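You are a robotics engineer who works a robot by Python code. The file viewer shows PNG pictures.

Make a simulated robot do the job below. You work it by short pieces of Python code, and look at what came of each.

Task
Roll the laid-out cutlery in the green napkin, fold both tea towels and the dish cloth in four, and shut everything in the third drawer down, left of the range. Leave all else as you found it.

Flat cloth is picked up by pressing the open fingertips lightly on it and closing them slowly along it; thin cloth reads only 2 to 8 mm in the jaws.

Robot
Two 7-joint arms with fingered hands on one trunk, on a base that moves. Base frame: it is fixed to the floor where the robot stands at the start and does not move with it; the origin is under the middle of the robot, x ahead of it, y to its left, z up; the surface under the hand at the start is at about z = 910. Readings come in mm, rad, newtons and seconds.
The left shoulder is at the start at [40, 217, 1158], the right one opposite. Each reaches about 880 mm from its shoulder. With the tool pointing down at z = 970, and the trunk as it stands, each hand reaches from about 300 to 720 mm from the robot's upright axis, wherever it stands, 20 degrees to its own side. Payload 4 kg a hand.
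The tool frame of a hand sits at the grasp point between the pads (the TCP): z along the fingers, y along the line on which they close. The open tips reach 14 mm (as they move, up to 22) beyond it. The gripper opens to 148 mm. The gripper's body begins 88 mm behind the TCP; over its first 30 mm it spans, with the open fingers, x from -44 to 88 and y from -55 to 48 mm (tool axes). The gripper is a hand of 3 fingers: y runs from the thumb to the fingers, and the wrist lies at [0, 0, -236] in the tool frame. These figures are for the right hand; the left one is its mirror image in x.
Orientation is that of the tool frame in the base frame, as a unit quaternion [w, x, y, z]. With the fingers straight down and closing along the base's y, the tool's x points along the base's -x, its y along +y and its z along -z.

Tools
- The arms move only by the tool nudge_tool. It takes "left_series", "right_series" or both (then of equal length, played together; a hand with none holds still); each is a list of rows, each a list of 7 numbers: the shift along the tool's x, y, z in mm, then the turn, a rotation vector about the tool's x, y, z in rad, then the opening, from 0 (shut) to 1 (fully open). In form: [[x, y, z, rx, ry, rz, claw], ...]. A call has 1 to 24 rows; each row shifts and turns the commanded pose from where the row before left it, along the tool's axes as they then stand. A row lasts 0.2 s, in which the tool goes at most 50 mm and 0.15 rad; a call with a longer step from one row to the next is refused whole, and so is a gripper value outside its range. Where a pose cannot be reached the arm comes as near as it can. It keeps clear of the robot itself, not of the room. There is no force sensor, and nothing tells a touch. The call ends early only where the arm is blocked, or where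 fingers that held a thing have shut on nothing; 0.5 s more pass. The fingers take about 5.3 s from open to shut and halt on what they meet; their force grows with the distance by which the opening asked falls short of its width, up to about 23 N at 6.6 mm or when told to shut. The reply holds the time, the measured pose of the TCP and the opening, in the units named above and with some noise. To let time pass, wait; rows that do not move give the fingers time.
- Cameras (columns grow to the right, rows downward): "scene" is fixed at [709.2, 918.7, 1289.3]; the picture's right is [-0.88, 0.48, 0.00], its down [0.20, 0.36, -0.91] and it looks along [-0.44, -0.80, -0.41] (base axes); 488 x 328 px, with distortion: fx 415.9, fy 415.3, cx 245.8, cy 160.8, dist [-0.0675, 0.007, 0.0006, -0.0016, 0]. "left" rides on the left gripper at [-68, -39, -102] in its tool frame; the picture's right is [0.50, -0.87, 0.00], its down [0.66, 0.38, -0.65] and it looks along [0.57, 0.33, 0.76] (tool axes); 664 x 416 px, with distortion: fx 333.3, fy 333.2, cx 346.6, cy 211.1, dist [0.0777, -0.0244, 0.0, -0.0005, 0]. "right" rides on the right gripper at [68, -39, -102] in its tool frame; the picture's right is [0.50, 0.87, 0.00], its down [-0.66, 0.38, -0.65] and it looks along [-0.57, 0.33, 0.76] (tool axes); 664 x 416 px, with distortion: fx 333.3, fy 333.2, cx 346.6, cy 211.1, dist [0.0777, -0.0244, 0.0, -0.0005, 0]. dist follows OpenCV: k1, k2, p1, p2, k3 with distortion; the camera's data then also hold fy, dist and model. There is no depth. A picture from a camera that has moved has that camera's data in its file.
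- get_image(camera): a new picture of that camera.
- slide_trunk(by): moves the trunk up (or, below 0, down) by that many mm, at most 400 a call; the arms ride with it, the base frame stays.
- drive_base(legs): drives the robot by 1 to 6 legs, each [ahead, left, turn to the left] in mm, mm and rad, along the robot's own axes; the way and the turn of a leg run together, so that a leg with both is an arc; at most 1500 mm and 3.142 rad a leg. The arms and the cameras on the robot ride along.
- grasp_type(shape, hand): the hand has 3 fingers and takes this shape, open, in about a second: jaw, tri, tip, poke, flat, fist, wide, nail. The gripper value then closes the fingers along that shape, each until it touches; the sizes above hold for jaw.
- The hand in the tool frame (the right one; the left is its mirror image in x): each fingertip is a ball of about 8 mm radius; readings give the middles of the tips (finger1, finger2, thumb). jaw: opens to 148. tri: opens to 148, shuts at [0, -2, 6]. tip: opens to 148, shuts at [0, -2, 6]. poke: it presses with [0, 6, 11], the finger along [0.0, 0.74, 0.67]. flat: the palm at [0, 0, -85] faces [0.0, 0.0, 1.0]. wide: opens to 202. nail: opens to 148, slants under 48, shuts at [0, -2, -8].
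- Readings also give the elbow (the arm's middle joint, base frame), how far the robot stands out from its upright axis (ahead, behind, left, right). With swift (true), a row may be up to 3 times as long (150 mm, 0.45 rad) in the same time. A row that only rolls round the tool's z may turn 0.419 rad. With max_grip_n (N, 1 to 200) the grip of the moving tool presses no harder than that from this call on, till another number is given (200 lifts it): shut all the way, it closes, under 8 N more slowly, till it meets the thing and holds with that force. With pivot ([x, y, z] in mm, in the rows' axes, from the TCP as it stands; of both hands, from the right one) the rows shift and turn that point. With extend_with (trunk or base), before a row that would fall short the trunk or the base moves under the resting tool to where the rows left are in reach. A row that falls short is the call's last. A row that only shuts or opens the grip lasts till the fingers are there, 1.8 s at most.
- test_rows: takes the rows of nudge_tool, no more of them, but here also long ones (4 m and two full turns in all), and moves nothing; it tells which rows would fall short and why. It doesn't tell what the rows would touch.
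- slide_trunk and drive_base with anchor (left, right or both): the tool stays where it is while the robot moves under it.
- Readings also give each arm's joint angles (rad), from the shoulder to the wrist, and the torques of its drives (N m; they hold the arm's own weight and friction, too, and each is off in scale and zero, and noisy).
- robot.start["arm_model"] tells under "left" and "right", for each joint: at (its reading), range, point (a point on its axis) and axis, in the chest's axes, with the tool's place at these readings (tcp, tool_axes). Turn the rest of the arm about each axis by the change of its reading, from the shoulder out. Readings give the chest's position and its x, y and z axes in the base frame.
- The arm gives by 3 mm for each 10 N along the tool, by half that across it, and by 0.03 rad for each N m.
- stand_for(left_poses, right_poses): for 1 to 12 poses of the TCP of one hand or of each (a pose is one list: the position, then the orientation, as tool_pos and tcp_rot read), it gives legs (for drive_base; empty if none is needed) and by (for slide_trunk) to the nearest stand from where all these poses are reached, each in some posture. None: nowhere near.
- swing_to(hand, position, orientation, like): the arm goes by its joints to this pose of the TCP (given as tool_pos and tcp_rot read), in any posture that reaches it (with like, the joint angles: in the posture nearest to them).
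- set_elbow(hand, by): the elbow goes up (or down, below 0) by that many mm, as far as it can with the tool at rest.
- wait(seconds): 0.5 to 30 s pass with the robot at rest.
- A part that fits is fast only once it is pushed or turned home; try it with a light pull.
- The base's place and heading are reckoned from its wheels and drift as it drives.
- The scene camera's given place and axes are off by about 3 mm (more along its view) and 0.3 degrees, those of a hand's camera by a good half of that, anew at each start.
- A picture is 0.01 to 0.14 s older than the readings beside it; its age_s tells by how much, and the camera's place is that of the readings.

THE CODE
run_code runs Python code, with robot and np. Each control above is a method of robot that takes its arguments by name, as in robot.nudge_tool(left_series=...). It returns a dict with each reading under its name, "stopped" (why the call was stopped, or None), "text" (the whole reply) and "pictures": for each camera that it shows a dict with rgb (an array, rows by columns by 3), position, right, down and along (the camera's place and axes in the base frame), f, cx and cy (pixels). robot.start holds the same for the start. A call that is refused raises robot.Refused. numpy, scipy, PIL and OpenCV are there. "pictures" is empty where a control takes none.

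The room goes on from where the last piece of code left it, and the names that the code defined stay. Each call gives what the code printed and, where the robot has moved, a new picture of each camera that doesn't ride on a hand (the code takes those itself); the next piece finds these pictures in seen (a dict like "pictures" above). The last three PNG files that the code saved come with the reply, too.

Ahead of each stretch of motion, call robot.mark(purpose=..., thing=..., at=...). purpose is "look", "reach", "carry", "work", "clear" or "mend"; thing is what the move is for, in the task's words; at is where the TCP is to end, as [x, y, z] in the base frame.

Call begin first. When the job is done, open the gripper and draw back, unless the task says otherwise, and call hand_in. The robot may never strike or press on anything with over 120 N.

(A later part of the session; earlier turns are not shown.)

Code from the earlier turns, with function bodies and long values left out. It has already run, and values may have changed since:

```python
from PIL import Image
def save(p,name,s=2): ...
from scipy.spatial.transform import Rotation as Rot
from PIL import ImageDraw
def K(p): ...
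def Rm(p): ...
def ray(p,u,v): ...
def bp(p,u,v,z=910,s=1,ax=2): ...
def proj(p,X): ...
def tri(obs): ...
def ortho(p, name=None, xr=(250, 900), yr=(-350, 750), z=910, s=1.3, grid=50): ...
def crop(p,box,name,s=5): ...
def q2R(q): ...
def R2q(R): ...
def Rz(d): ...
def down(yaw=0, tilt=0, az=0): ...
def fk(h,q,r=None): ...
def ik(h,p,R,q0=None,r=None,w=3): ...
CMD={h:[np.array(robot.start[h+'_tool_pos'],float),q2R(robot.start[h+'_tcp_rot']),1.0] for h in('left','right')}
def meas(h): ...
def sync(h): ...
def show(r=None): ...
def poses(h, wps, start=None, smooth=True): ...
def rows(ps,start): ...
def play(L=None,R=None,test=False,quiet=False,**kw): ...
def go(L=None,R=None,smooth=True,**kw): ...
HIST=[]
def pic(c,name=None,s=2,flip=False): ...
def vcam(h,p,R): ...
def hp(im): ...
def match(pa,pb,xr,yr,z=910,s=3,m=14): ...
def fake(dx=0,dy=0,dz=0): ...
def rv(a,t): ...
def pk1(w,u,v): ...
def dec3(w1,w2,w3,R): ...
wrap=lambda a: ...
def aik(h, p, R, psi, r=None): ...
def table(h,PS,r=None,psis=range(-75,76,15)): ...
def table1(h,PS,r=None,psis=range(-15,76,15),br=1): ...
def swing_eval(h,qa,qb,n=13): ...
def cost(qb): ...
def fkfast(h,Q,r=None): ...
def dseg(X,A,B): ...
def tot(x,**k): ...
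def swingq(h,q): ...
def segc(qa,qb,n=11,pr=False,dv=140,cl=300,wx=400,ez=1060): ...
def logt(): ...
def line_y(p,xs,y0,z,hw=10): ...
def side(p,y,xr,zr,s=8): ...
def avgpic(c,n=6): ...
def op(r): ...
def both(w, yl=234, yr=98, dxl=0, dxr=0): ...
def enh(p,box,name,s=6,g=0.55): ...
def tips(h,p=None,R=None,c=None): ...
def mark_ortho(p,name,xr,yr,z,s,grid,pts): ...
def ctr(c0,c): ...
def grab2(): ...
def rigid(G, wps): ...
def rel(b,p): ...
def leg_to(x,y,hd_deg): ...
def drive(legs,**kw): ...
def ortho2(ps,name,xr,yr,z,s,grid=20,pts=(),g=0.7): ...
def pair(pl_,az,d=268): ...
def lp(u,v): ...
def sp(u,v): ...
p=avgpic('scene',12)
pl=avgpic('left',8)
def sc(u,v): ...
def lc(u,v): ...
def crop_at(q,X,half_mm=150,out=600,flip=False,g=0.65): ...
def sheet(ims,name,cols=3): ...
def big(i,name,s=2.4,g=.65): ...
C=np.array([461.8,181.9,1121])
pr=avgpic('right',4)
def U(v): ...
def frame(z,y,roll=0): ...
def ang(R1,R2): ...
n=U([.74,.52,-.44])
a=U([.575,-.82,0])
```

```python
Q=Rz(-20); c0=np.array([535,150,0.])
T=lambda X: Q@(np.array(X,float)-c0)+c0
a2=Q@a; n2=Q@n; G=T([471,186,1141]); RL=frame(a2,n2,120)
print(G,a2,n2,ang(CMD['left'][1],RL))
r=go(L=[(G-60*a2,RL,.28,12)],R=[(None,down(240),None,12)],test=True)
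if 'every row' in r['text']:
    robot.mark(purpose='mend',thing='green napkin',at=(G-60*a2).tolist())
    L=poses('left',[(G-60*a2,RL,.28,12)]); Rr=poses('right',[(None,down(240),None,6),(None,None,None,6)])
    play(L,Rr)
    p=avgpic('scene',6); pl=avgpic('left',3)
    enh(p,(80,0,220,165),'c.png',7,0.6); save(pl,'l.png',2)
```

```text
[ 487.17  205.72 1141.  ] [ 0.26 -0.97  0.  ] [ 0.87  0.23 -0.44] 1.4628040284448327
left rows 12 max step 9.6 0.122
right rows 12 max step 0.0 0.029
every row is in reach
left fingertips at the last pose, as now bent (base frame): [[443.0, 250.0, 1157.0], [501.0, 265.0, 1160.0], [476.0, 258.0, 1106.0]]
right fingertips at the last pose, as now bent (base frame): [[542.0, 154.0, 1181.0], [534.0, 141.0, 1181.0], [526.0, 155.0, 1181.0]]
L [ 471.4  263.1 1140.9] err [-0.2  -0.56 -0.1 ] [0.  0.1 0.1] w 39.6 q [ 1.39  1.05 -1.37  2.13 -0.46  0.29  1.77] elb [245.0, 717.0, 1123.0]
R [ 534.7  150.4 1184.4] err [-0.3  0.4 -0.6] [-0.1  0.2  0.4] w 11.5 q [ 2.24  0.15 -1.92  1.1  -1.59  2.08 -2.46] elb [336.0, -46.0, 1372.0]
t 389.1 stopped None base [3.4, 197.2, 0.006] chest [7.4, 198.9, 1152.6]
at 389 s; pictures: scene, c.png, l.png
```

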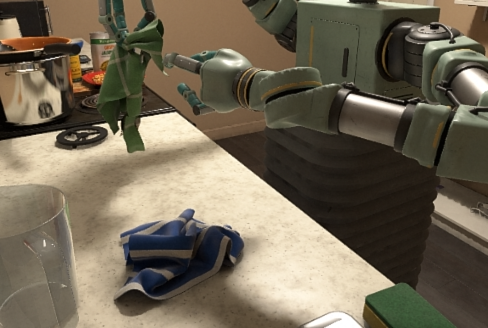

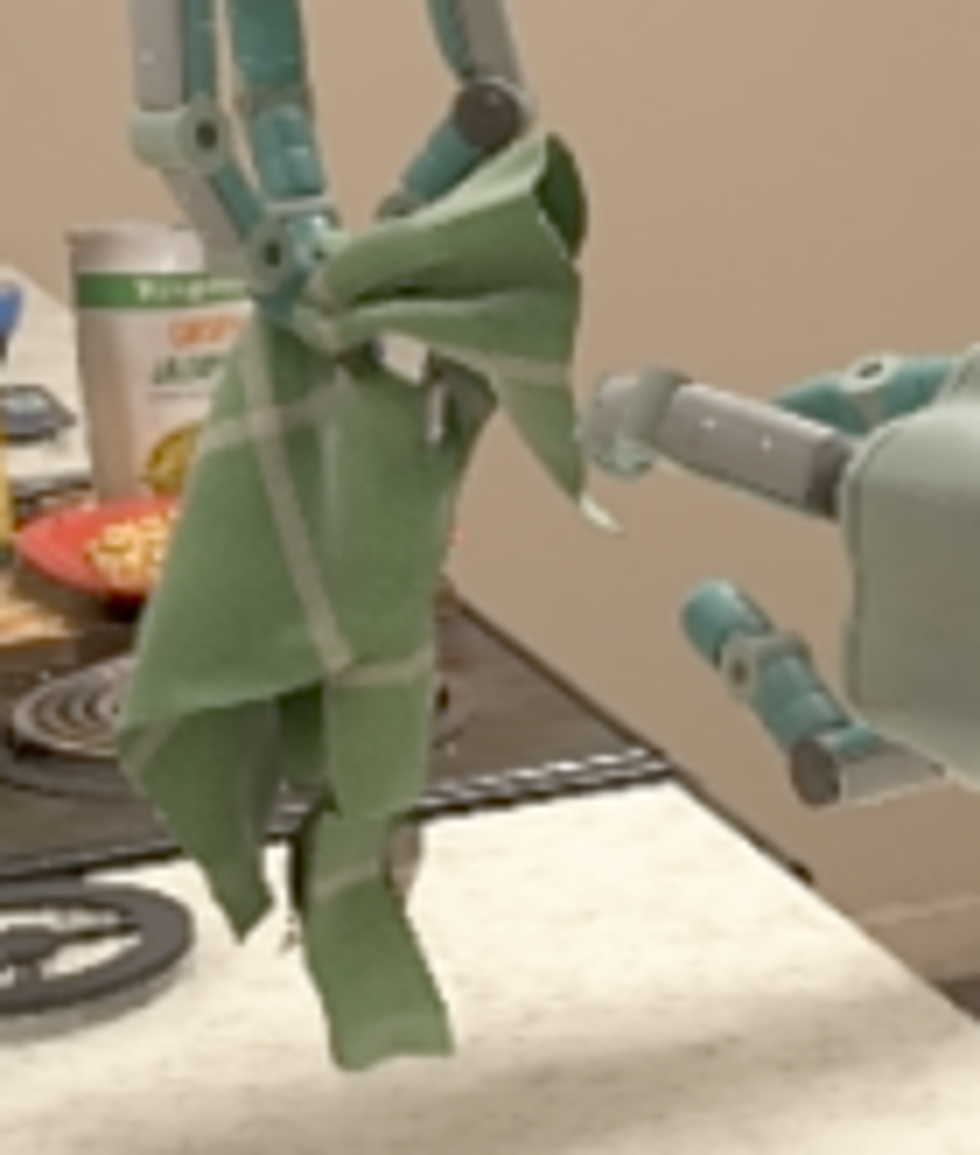

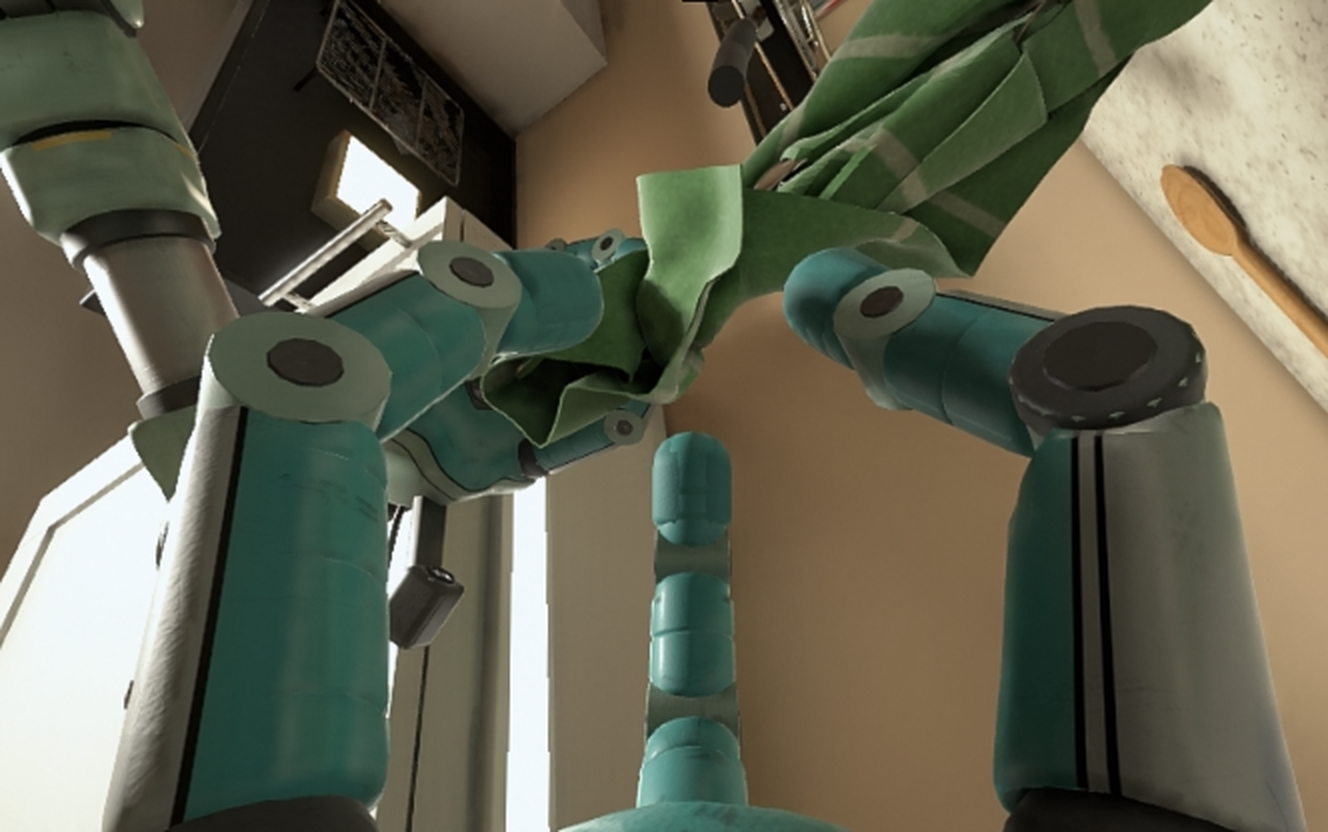

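```python
pl=avgpic('left',8); enh(pl,(220,40,520,240),'l.png',5,0.55)
def ray_proj(pa,u,v,pb,ys,ax=1):
    for y in ys:
        X=bp(pa,u,v,y,1,ax=ax); print(X.round(),(proj(pb,[X])[0]*2).round())
print('corner'); ray_proj(p,80+620/7,532/7,pl,range(170,250,10))
print('stripe end'); ray_proj(p,80+570/7,378/7,pl,range(190,260,10))
print(proj(pl,[T([462,182,1121]),T([465,215,1165]),T([475,200,1219])])*2)
```

```text
corner
[ 461.  170. 1113.] [712.  12.]
[ 464.  180. 1115.] [717.  51.]
[ 468.  190. 1117.] [723.  90.]
[ 471.  200. 1120.] [729. 130.]
[ 474.  210. 1122.] [735. 171.]
[ 478.  220. 1124.] [742. 213.]
[ 481.  230. 1127.] [748. 257.]
[ 484.  240. 1129.] [755. 302.]
stripe end
[ 478.  190. 1158.] [614. 213.]
[ 481.  200. 1160.] [620. 248.]
[ 484.  210. 1162.] [625. 284.]
[ 487.  220. 1164.] [630. 320.]
[ 491.  230. 1165.] [636. 358.]
[ 494.  240. 1167.] [642. 397.]
[ 497.  250. 1169.] [648. 438.]
[[741.14 165.74]
 [641.09 373.94]
 [499.   417.49]]
at 389 s; pictures: l.png
```

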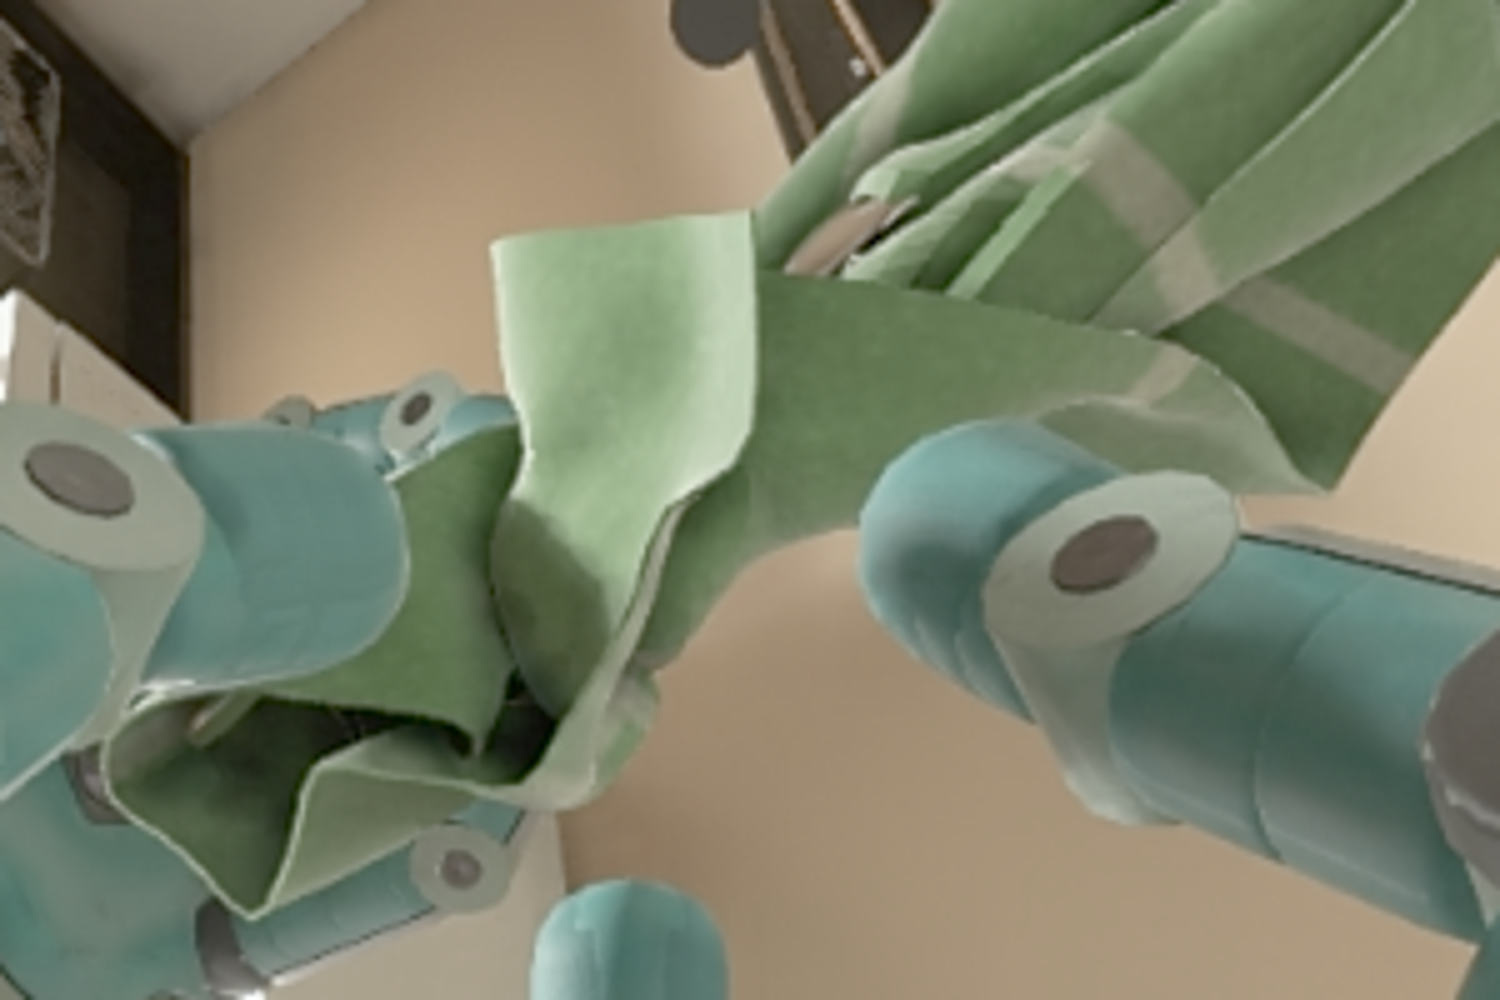

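```python
pts={'K':(750,212),'tailbend':(495,240),'h1':(745,455),'h2':(665,520),'stripe':(560,790),'t2':(520,470),'inner':(470,750)}
I=Image.fromarray(((np.asarray(p['rgb'])/255.)**.6*255).astype(np.uint8)).crop((120,10,190,90)).resize((70*14,80*14),Image.BICUBIC); d=ImageDraw.Draw(I)
for k,(u,v) in pts.items():
    uu=220+(u+.5)/5-.5; vv=40+(v+.5)/5-.5
    Xs=np.array([bp(pl,uu,vv,y,1,ax=1) for y in range(160,261,10)]); uv=(proj(p,Xs)+.5-[120,10])*14
    d.line([tuple(x) for x in uv],fill=(255,0,0))
    for X,w in zip(Xs,uv):
        d.ellipse([w[0]-2,w[1]-2,w[0]+2,w[1]+2],fill=(255,255,0)); d.text(tuple(w+3),'%d'%round(X[1]),fill=(0,0,255))
    d.text(tuple(uv[-1]+[10,15]),k,fill=(255,0,0))
    print(k,Xs[[2,4,6,8]].round().tolist())
I.save('c.png')
```

```text
K [[493.0, 180.0, 1125.0], [480.0, 200.0, 1122.0], [467.0, 220.0, 1119.0], [453.0, 240.0, 1115.0]]
tailbend [[479.0, 180.0, 1150.0], [467.0, 200.0, 1143.0], [455.0, 220.0, 1137.0], [444.0, 240.0, 1131.0]]
h1 [[523.0, 180.0, 1143.0], [506.0, 200.0, 1137.0], [489.0, 220.0, 1132.0], [472.0, 240.0, 1127.0]]
h2 [[525.0, 180.0, 1157.0], [508.0, 200.0, 1149.0], [491.0, 220.0, 1142.0], [473.0, 240.0, 1135.0]]
stripe [[562.0, 180.0, 1199.0], [540.0, 200.0, 1187.0], [519.0, 220.0, 1175.0], [497.0, 240.0, 1163.0]]
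t2 [[506.0, 180.0, 1166.0], [491.0, 200.0, 1158.0], [476.0, 220.0, 1150.0], [461.0, 240.0, 1142.0]]
inner [[545.0, 180.0, 1204.0], [525.0, 200.0, 1191.0], [505.0, 220.0, 1178.0], [486.0, 240.0, 1166.0]]
at 389 s; pictures: c.png
```

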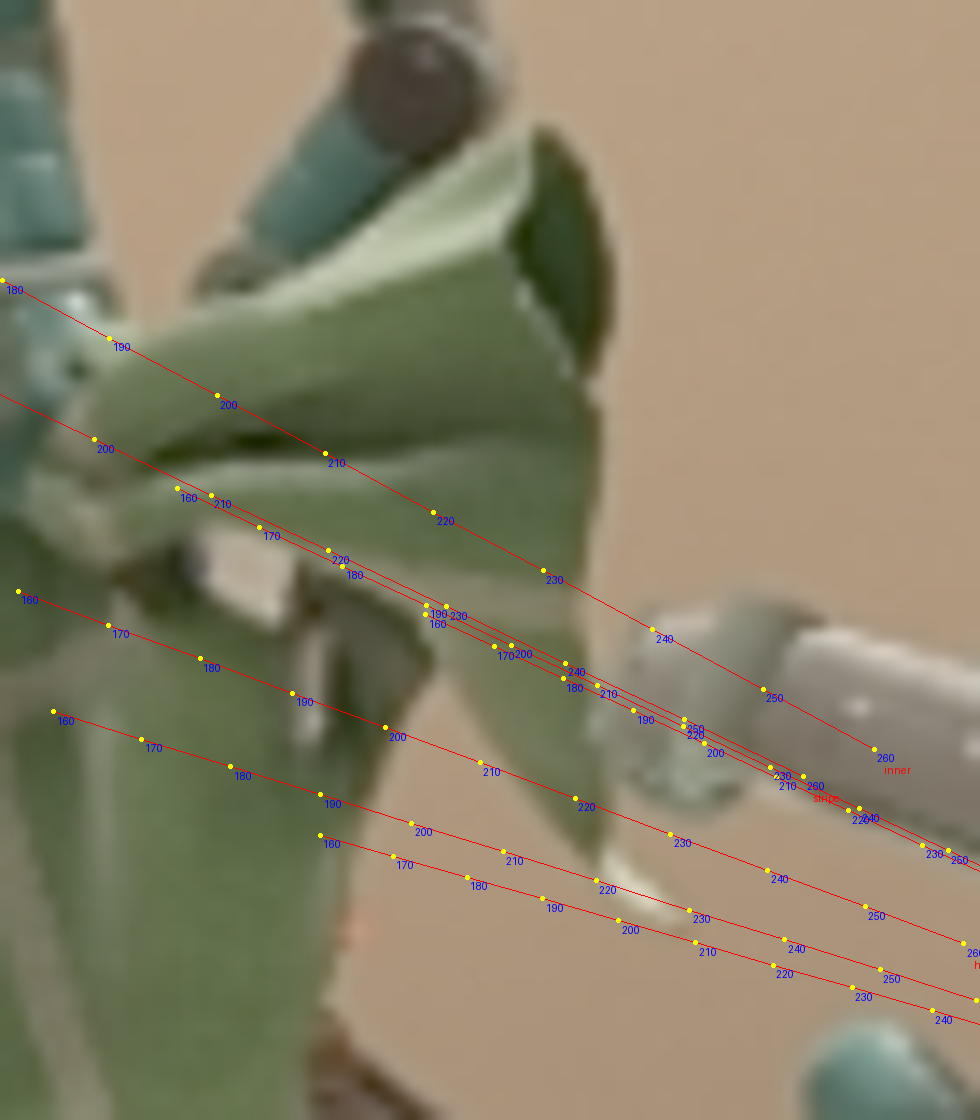

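```python
G=np.array([488.5,204,1140.])
robot.mark(purpose='mend',thing='green napkin',at=G.tolist())
go(L=[(G-30*a2+[1,0,-1],None,.32,3),(G,None,.30,3)],quiet=True)
pl=pic('left','l.png')
```

```text
at 391 s; pictures: scene, l.png
```

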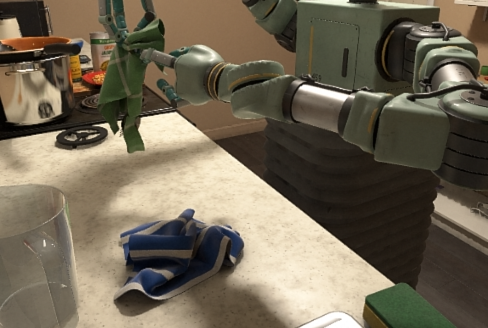

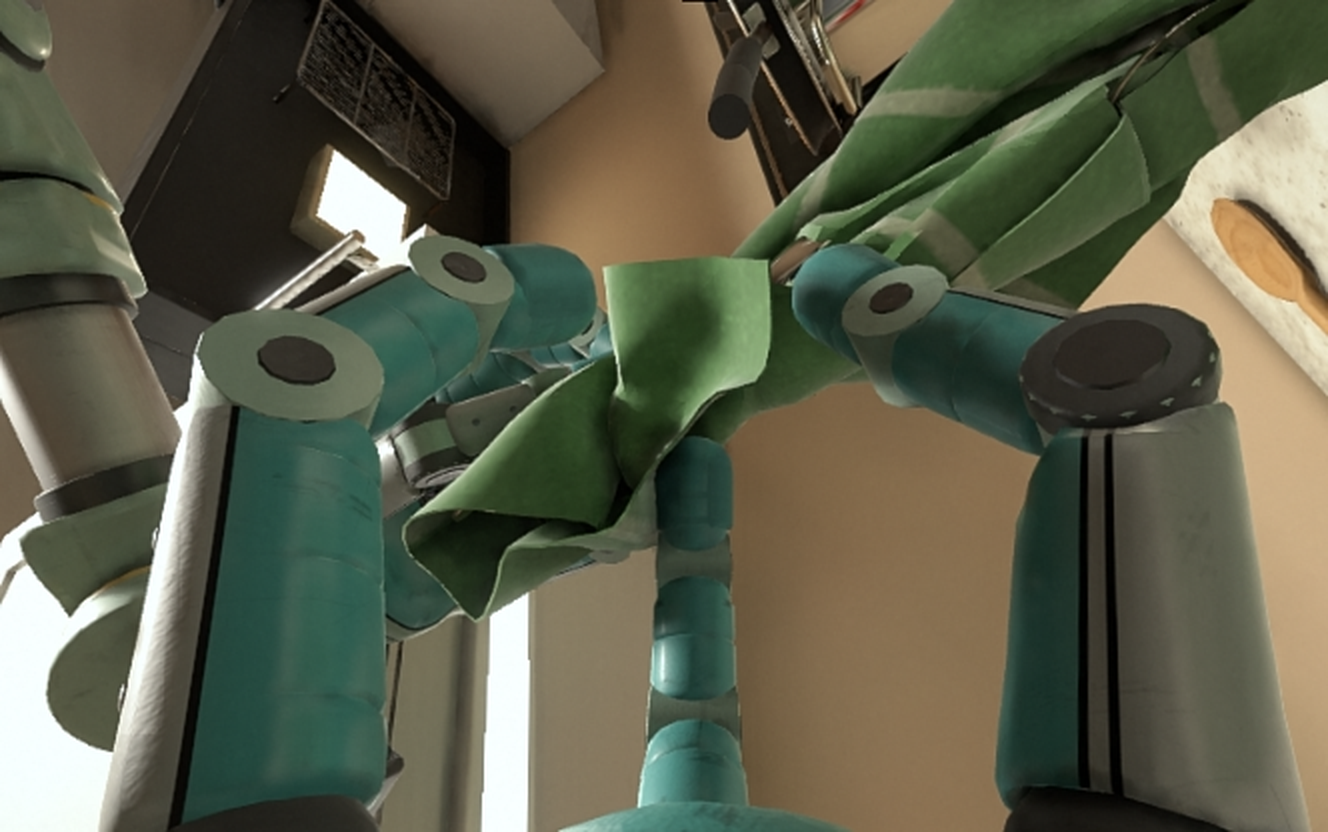

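```python
go(L=[(None,None,0,1),(None,None,0,2)],max_grip_n=22)
pl=pic('left','l.png'); p=avgpic('scene',5); enh(p,(80,0,220,165),'c.png',6,0.6)
```

```text
L [ 488.6  203.6 1139.6] err [ 0.1 -0.4 -0.4] [0.  0.1 0. ] w 0.0 q [ 1.48  0.89 -1.49  2.1  -0.45  0.13  1.84] elb [294.0, 678.0, 1133.0]
R [ 534.8  150.4 1184.4] err [-0.2  0.4 -0.6] [-0.3  0.2  0.4] w 11.5 q [ 2.24  0.15 -1.92  1.1  -1.59  2.08 -2.46] elb [336.0, -46.0, 1372.0]
t 394.4 stopped None base [3.4, 197.2, 0.006] chest [7.7, 198.6, 1152.6]
at 397 s; pictures: scene, l.png, c.png
```

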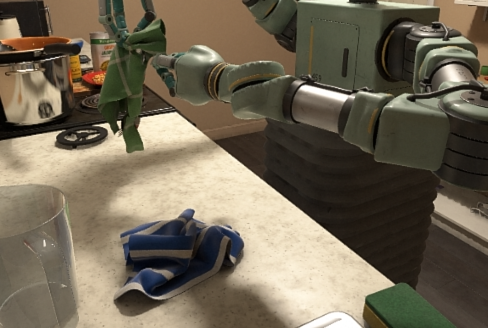

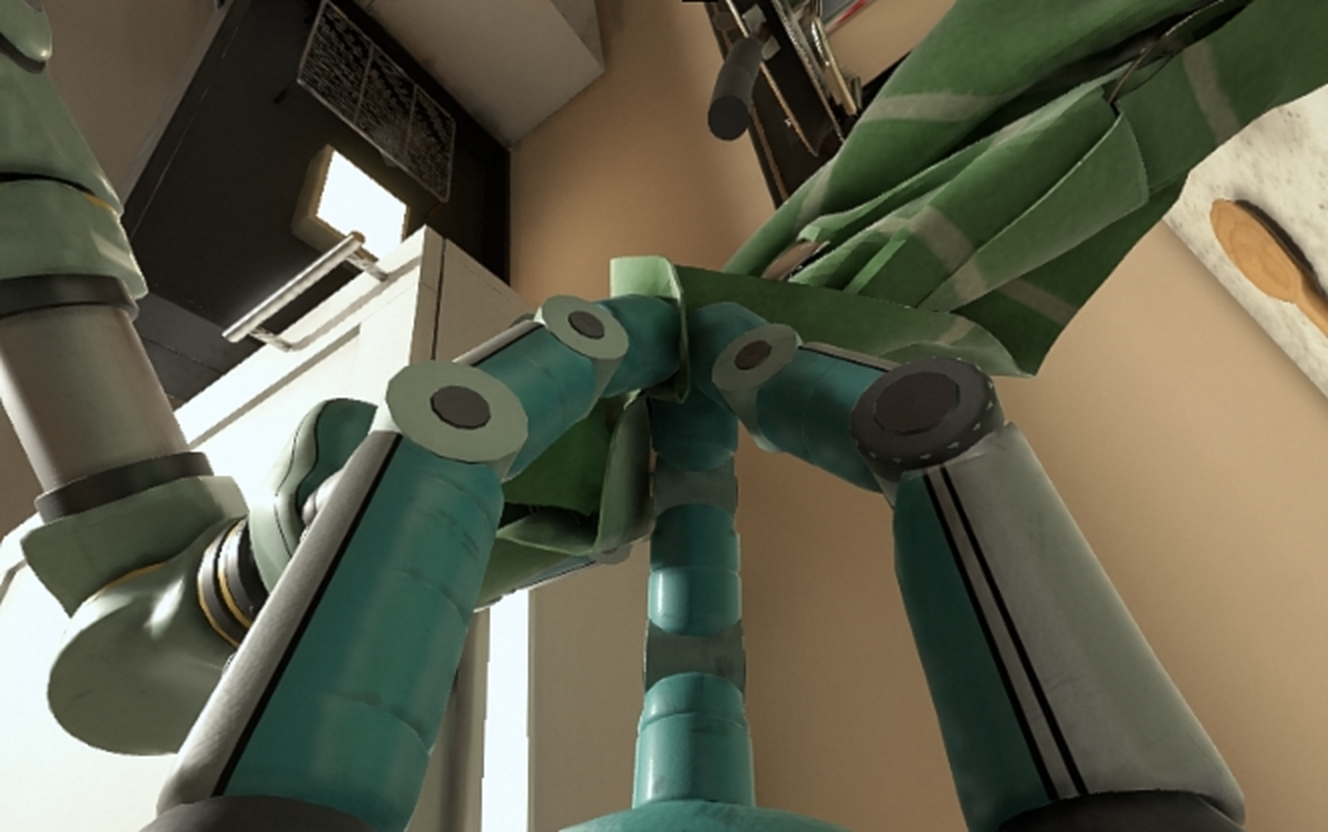

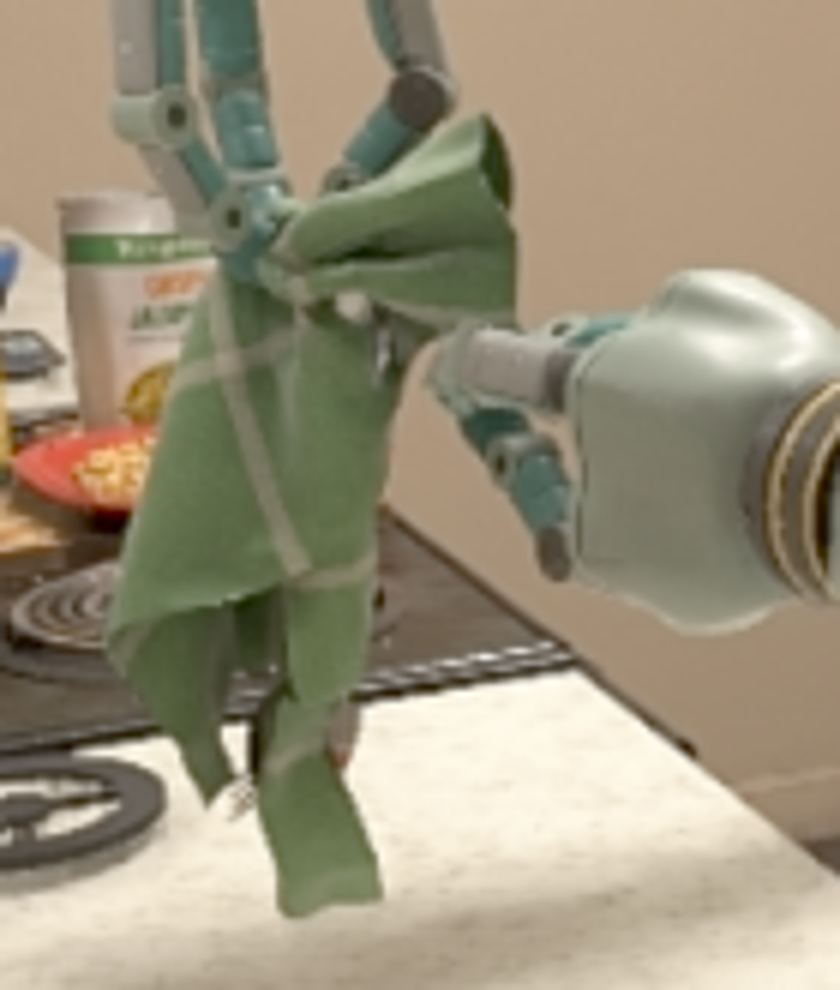

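```python
go(L=[([478,228,1170],None,0,3),([470,243,1200],None,0,3)])
pl=pic('left','l.png'); p=avgpic('scene',5); enh(p,(80,0,220,165),'c.png',6,0.6); pr=pic('right','r.png')
```

```text
L [ 469.6  242.4 1200. ] err [-0.4 -0.6  0. ] [0.  0.1 0.2] w 0.0 q [ 1.67  1.   -1.52  2.14 -0.4   0.21  1.91] elb [260.0, 707.0, 1177.0]
R [ 534.4  150.6 1184.7] err [-0.6  0.6 -0.3] [-0.   0.3  0.4] w 11.5 q [ 2.24  0.15 -1.92  1.1  -1.59  2.08 -2.46] elb [336.0, -46.0, 1372.0]
t 402.5 stopped None base [3.4, 197.2, 0.006] chest [7.4, 198.9, 1152.6]
at 406 s; pictures: scene, l.png, c.png, r.png
```

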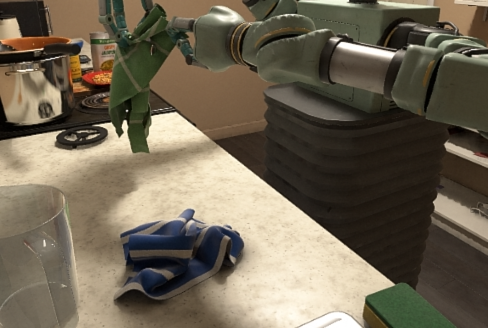

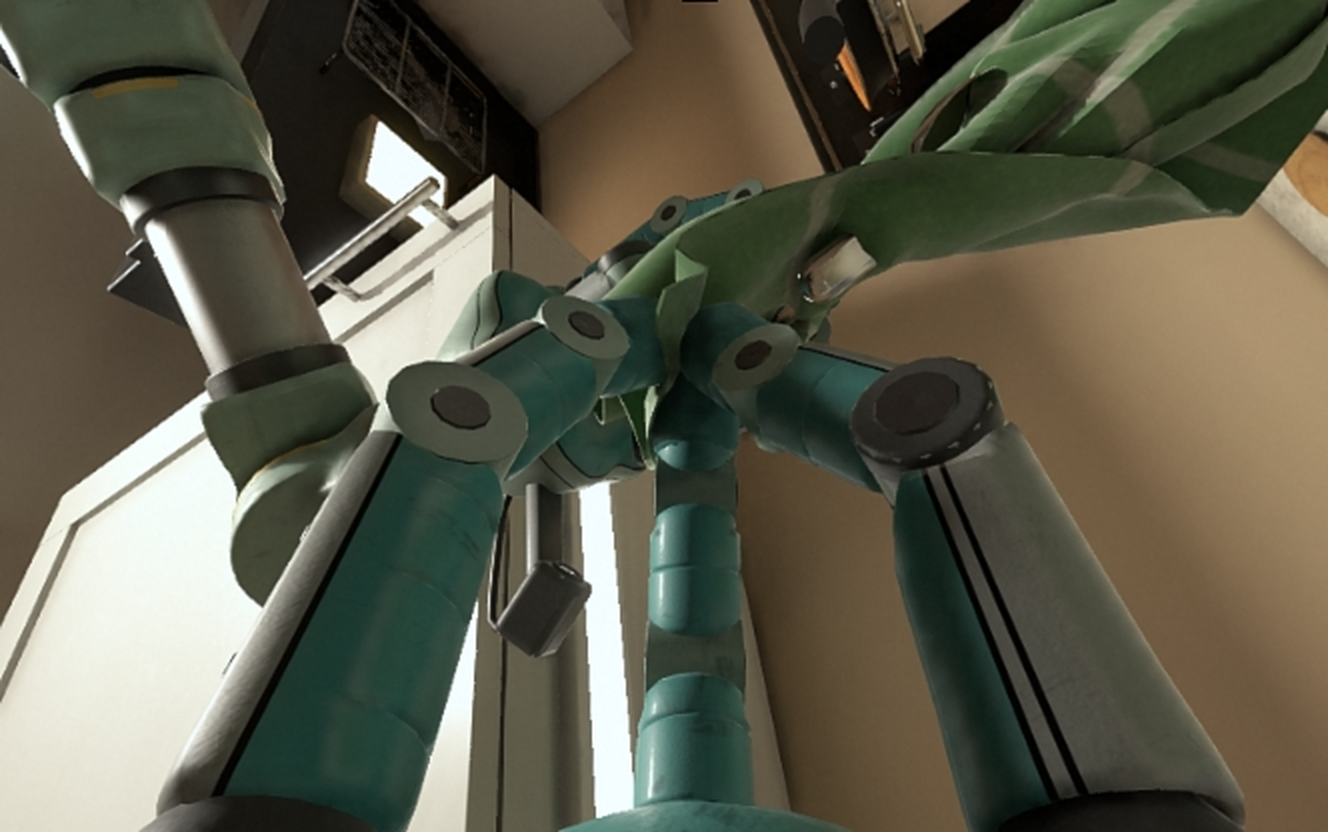

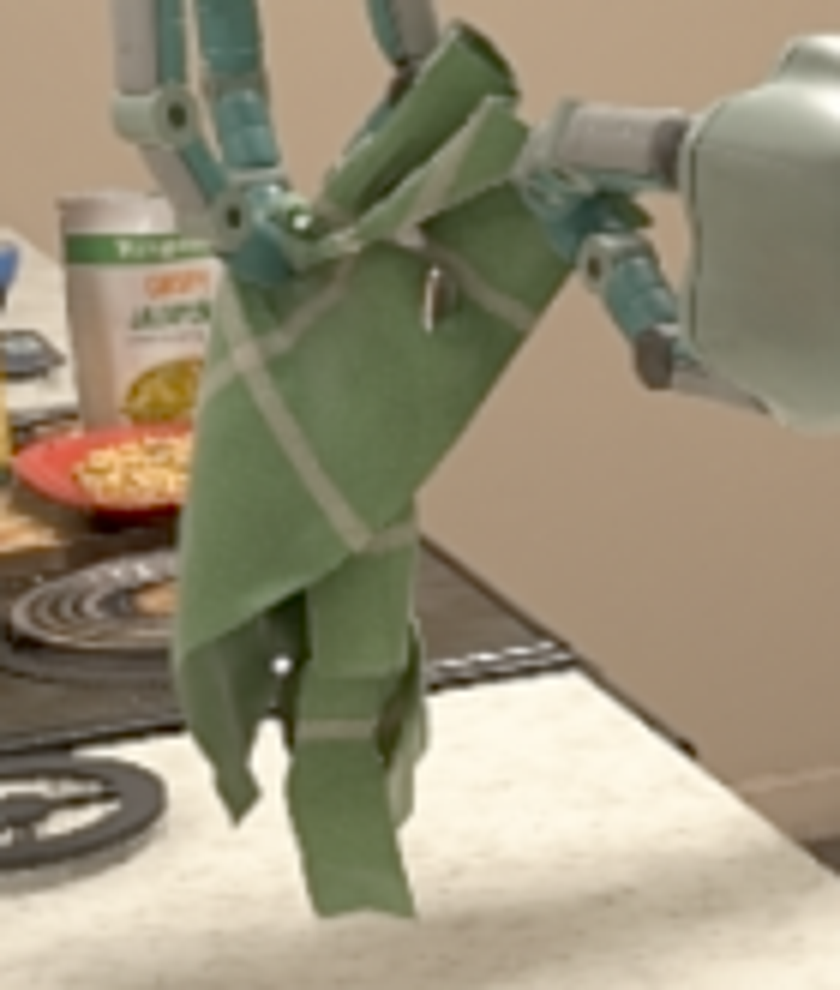

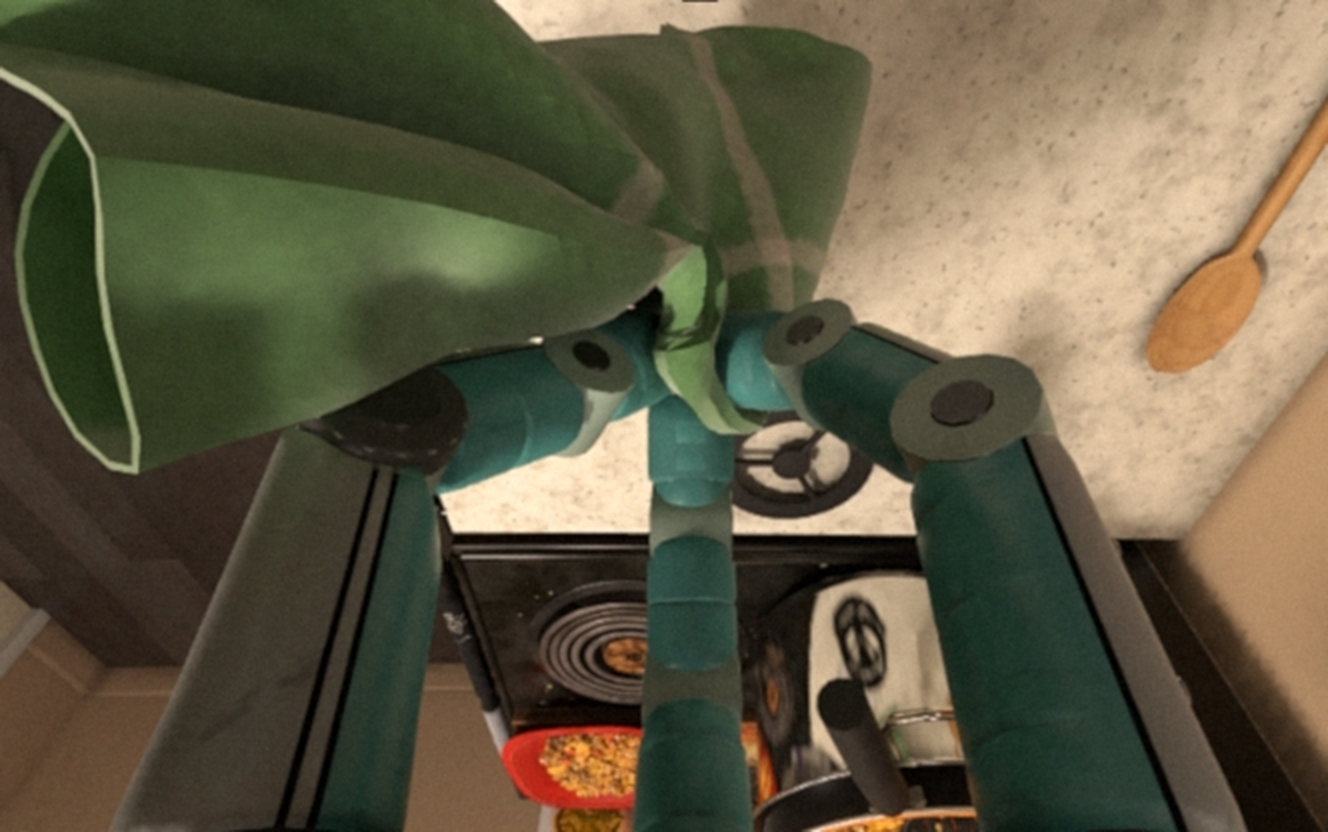

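```python
def retilt(R,tilt,az):
    z=np.array([np.sin(np.radians(tilt))*np.cos(np.radians(az)),np.sin(np.radians(tilt))*np.sin(np.radians(az)),-np.cos(np.radians(tilt))])
    v=np.cross(R[:,2],z); s=np.linalg.norm(v)
    return R if s<1e-9 else Rot.from_rotvec(v/s*np.arctan2(s,R[:,2]@z)).as_matrix()@R
R1=retilt(CMD['left'][1],72,-80)
kw=dict(L=[([445,178,1172],R1,0,6),([445,213,1135],None,0,4)],R=[([508,85,1152],None,0,6),([508,120,1112],None,0,4)])
r=go(test=True,**kw)
if 'every row' in r['text']:
    robot.mark(purpose='mend',thing='green napkin',at=[508,120,1112])
    go(**kw)
    go(R=[(None,None,.28,1),(None,None,.28,1)],quiet=True)
    go(R=[([516,85,1135],None,.33,3)])
    pl=pic('left','l.png'); p=avgpic('scene',5); enh(p,(80,0,260,185),'c.png',5,0.6); pr=pic('right','r.png')
```

```text
left rows 10 max step 21.6 0.054
right rows 10 max step 21.9 0.0
every row is in reach
left fingertips at the last pose, as now bent (base frame): [[440.0, 201.0, 1138.0], [452.0, 205.0, 1136.0], [446.0, 208.0, 1128.0]]
right fingertips at the last pose, as now bent (base frame): [[515.0, 124.0, 1108.0], [508.0, 111.0, 1108.0], [499.0, 125.0, 1108.0]]
L [ 445.1  213.1 1134.7] err [ 0.1  0.1 -0.3] [-0.1 -0.1  0.1] w 0.0 q [ 2.03  0.87 -1.97  2.16 -0.44  0.25  2.  ] elb [275.0, 678.0, 1256.0]
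R [ 507.4  120.8 1111.9] err [-0.6  0.8 -0.1] [-0.3  0.2  0.4] w 11.5 q [ 2.15  0.34 -1.86  1.48 -1.62  1.88 -2.16] elb [344.0, -111.0, 1341.0]
t 410.6 stopped None base [3.4, 197.2, 0.006] chest [7.6, 198.9, 1152.6]
L [ 445.2  212.5 1134.9] err [ 0.2 -0.5 -0.1] [-0.1 -0.2  0. ] w 0.0 q [ 2.03  0.87 -1.98  2.16 -0.44  0.26  2.  ] elb [275.0, 677.0, 1257.0]
R [ 515.7   85.1 1134.4] err [-0.3  0.1 -0.6] [-0.1  0.2  0.4] w 48.0 q [ 2.2   0.39 -1.9   1.44 -1.62  1.94 -2.29] elb [332.0, -129.0, 1351.0]
t 413.4 stopped None base [3.4, 197.2, 0.006] chest [7.4, 198.3, 1152.6]
at 414 s; pictures: scene, l.png, c.png, r.png
```

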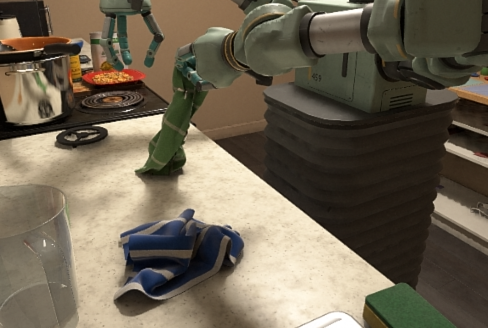

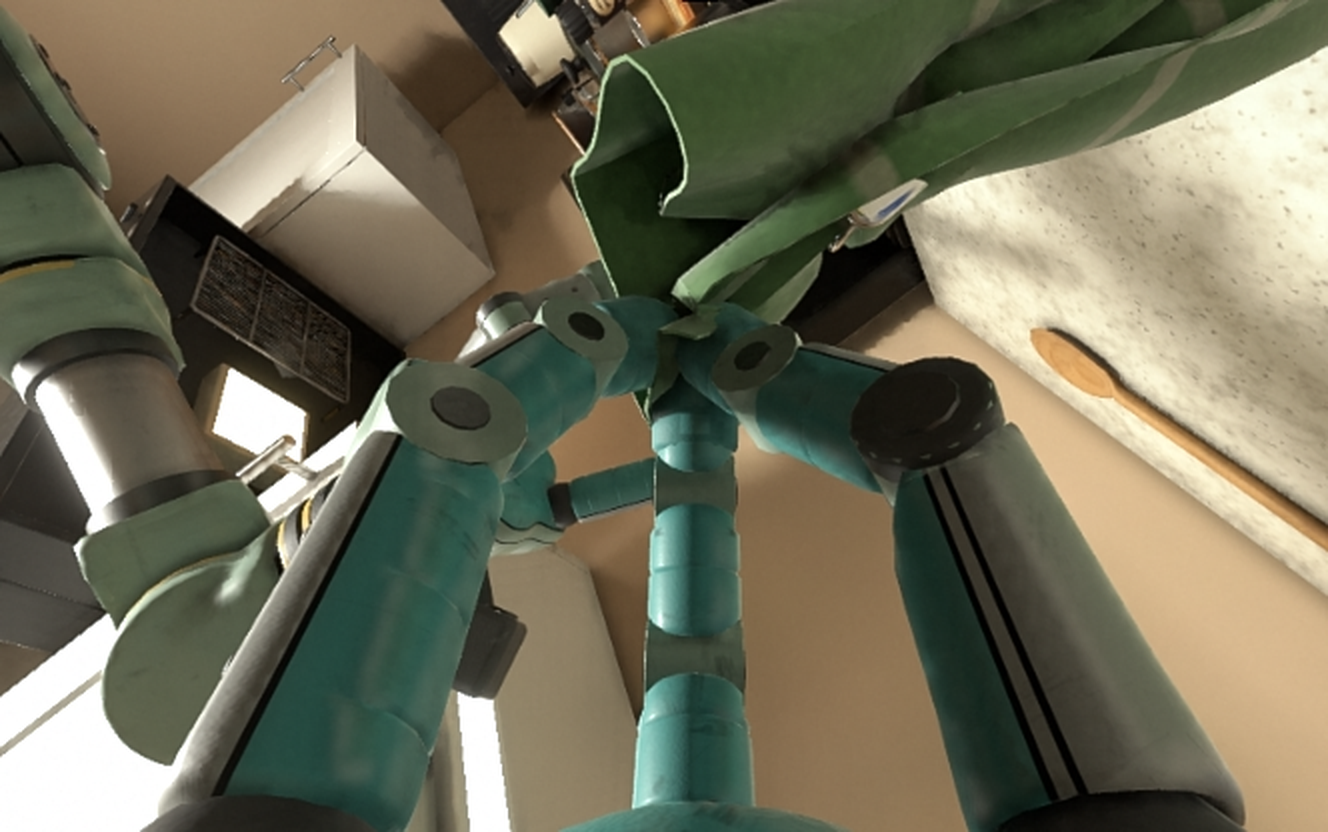

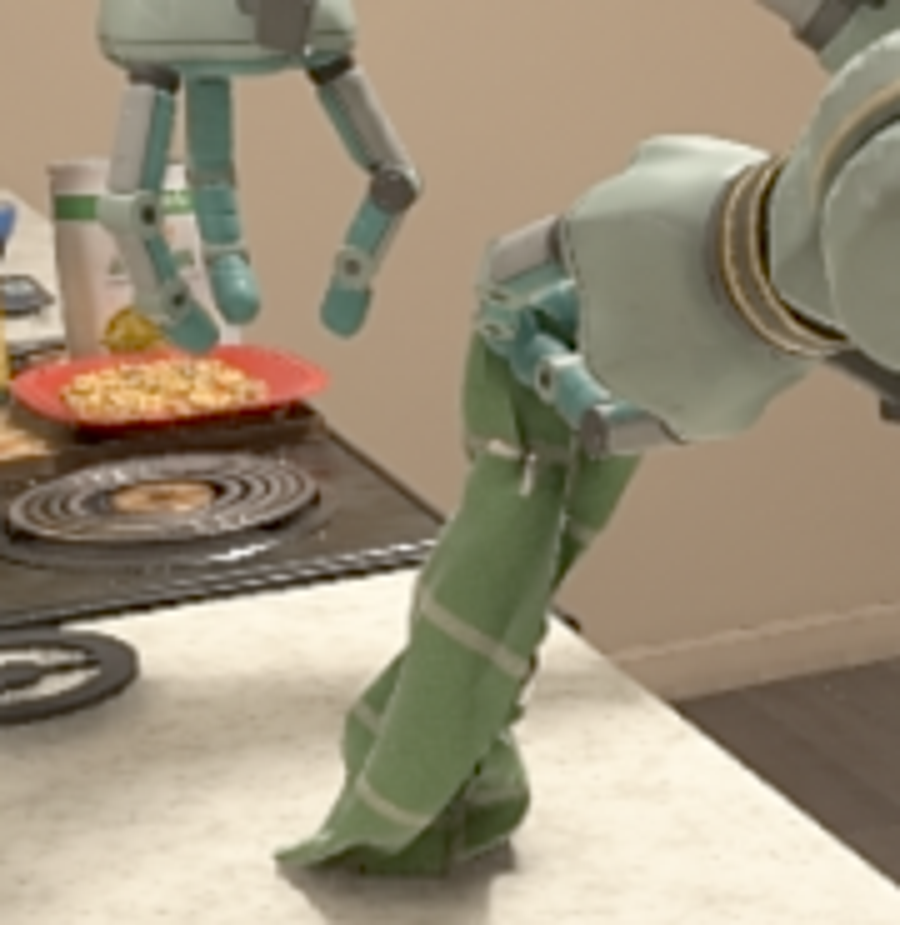

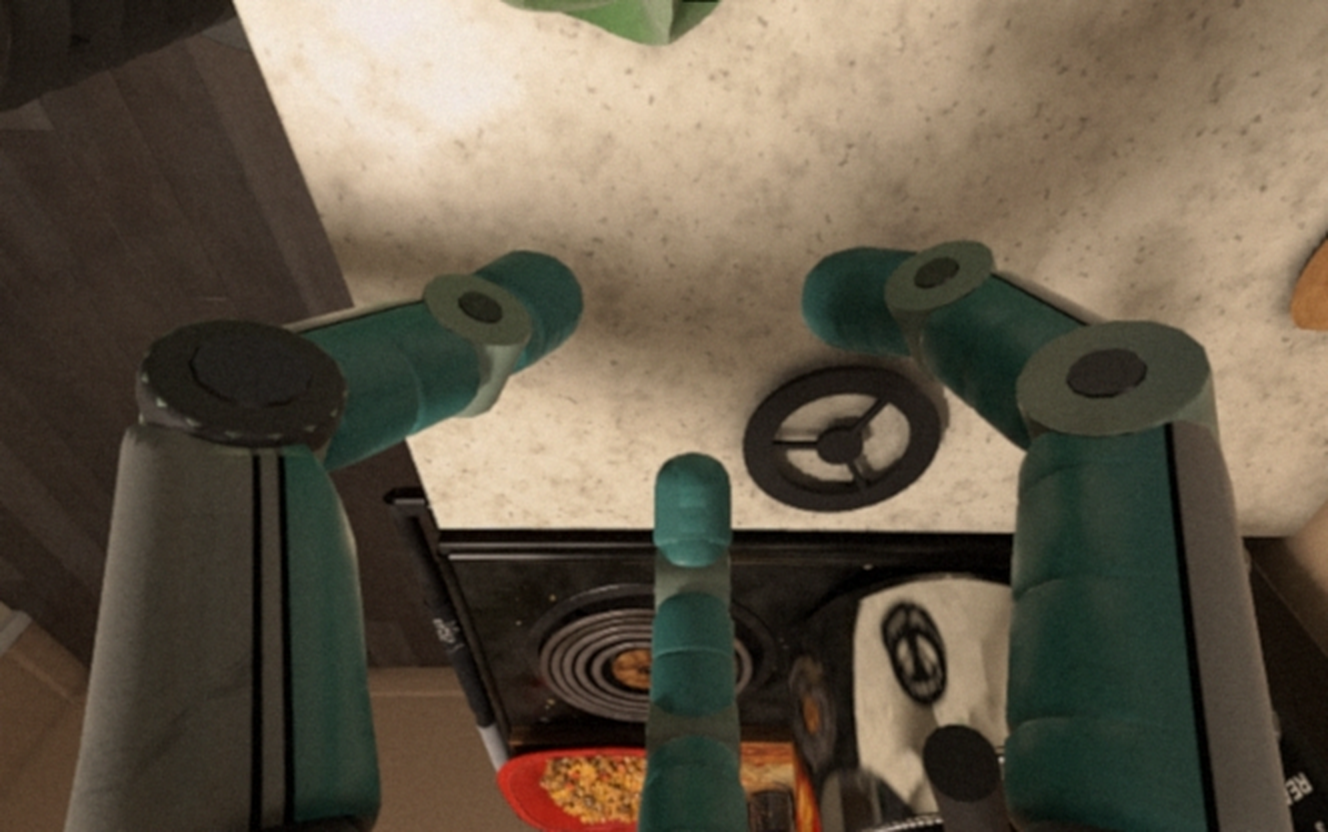

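```python
R2=retilt(CMD['left'][1],58,-80)
kw=dict(L=[([437,320,1095],retilt(CMD['left'][1],65,-80),0,7),([425,445,1005],R2,0,9)],R=[([500,90,1100],down(120),.33,8),([480,130,1040],down(0),.36,8)])
r=go(test=True,**kw)
if 'every row' in r['text']:
    robot.mark(purpose='mend',thing='green napkin',at=[480,130,1040])
    go(swift=True,**kw)
    pl=pic('left','l.png'); p=avgpic('scene',5); enh(p,(100,80,300,220),'c.png',6,0.6); pr=pic('right','r.png')
```

```text
left rows 16 max step 18.0 0.017
right rows 16 max step 11.7 0.262
every row is in reach
left fingertips at the last pose, as now bent (base frame): [[419.0, 433.0, 1005.0], [432.0, 438.0, 1004.0], [425.0, 442.0, 998.0]]
right fingertips at the last pose, as now bent (base frame): [[452.0, 146.0, 1034.0], [508.0, 146.0, 1034.0], [480.0, 98.0, 1034.0]]
L [ 423.9  444.4 1005.2] err [-1.1 -0.6  0.2] [0.  0.1 0.3] w 0.0 q [ 2.01  1.36 -2.15  1.98 -0.84  0.98  1.55] elb [140.0, 766.0, 1181.0]
R [ 479.7  130.1 1039.4] err [-0.3  0.1 -0.6] [-0.1  0.   0. ] w 51.4 q [ 1.92  0.4  -1.66  1.71 -1.87  1.92  2.25] elb [372.0, -132.0, 1267.0]
t 417.4 stopped None base [3.4, 197.2, 0.006] chest [7.1, 199.4, 1151.3]
at 418 s; pictures: scene, l.png, c.png, r.png
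```

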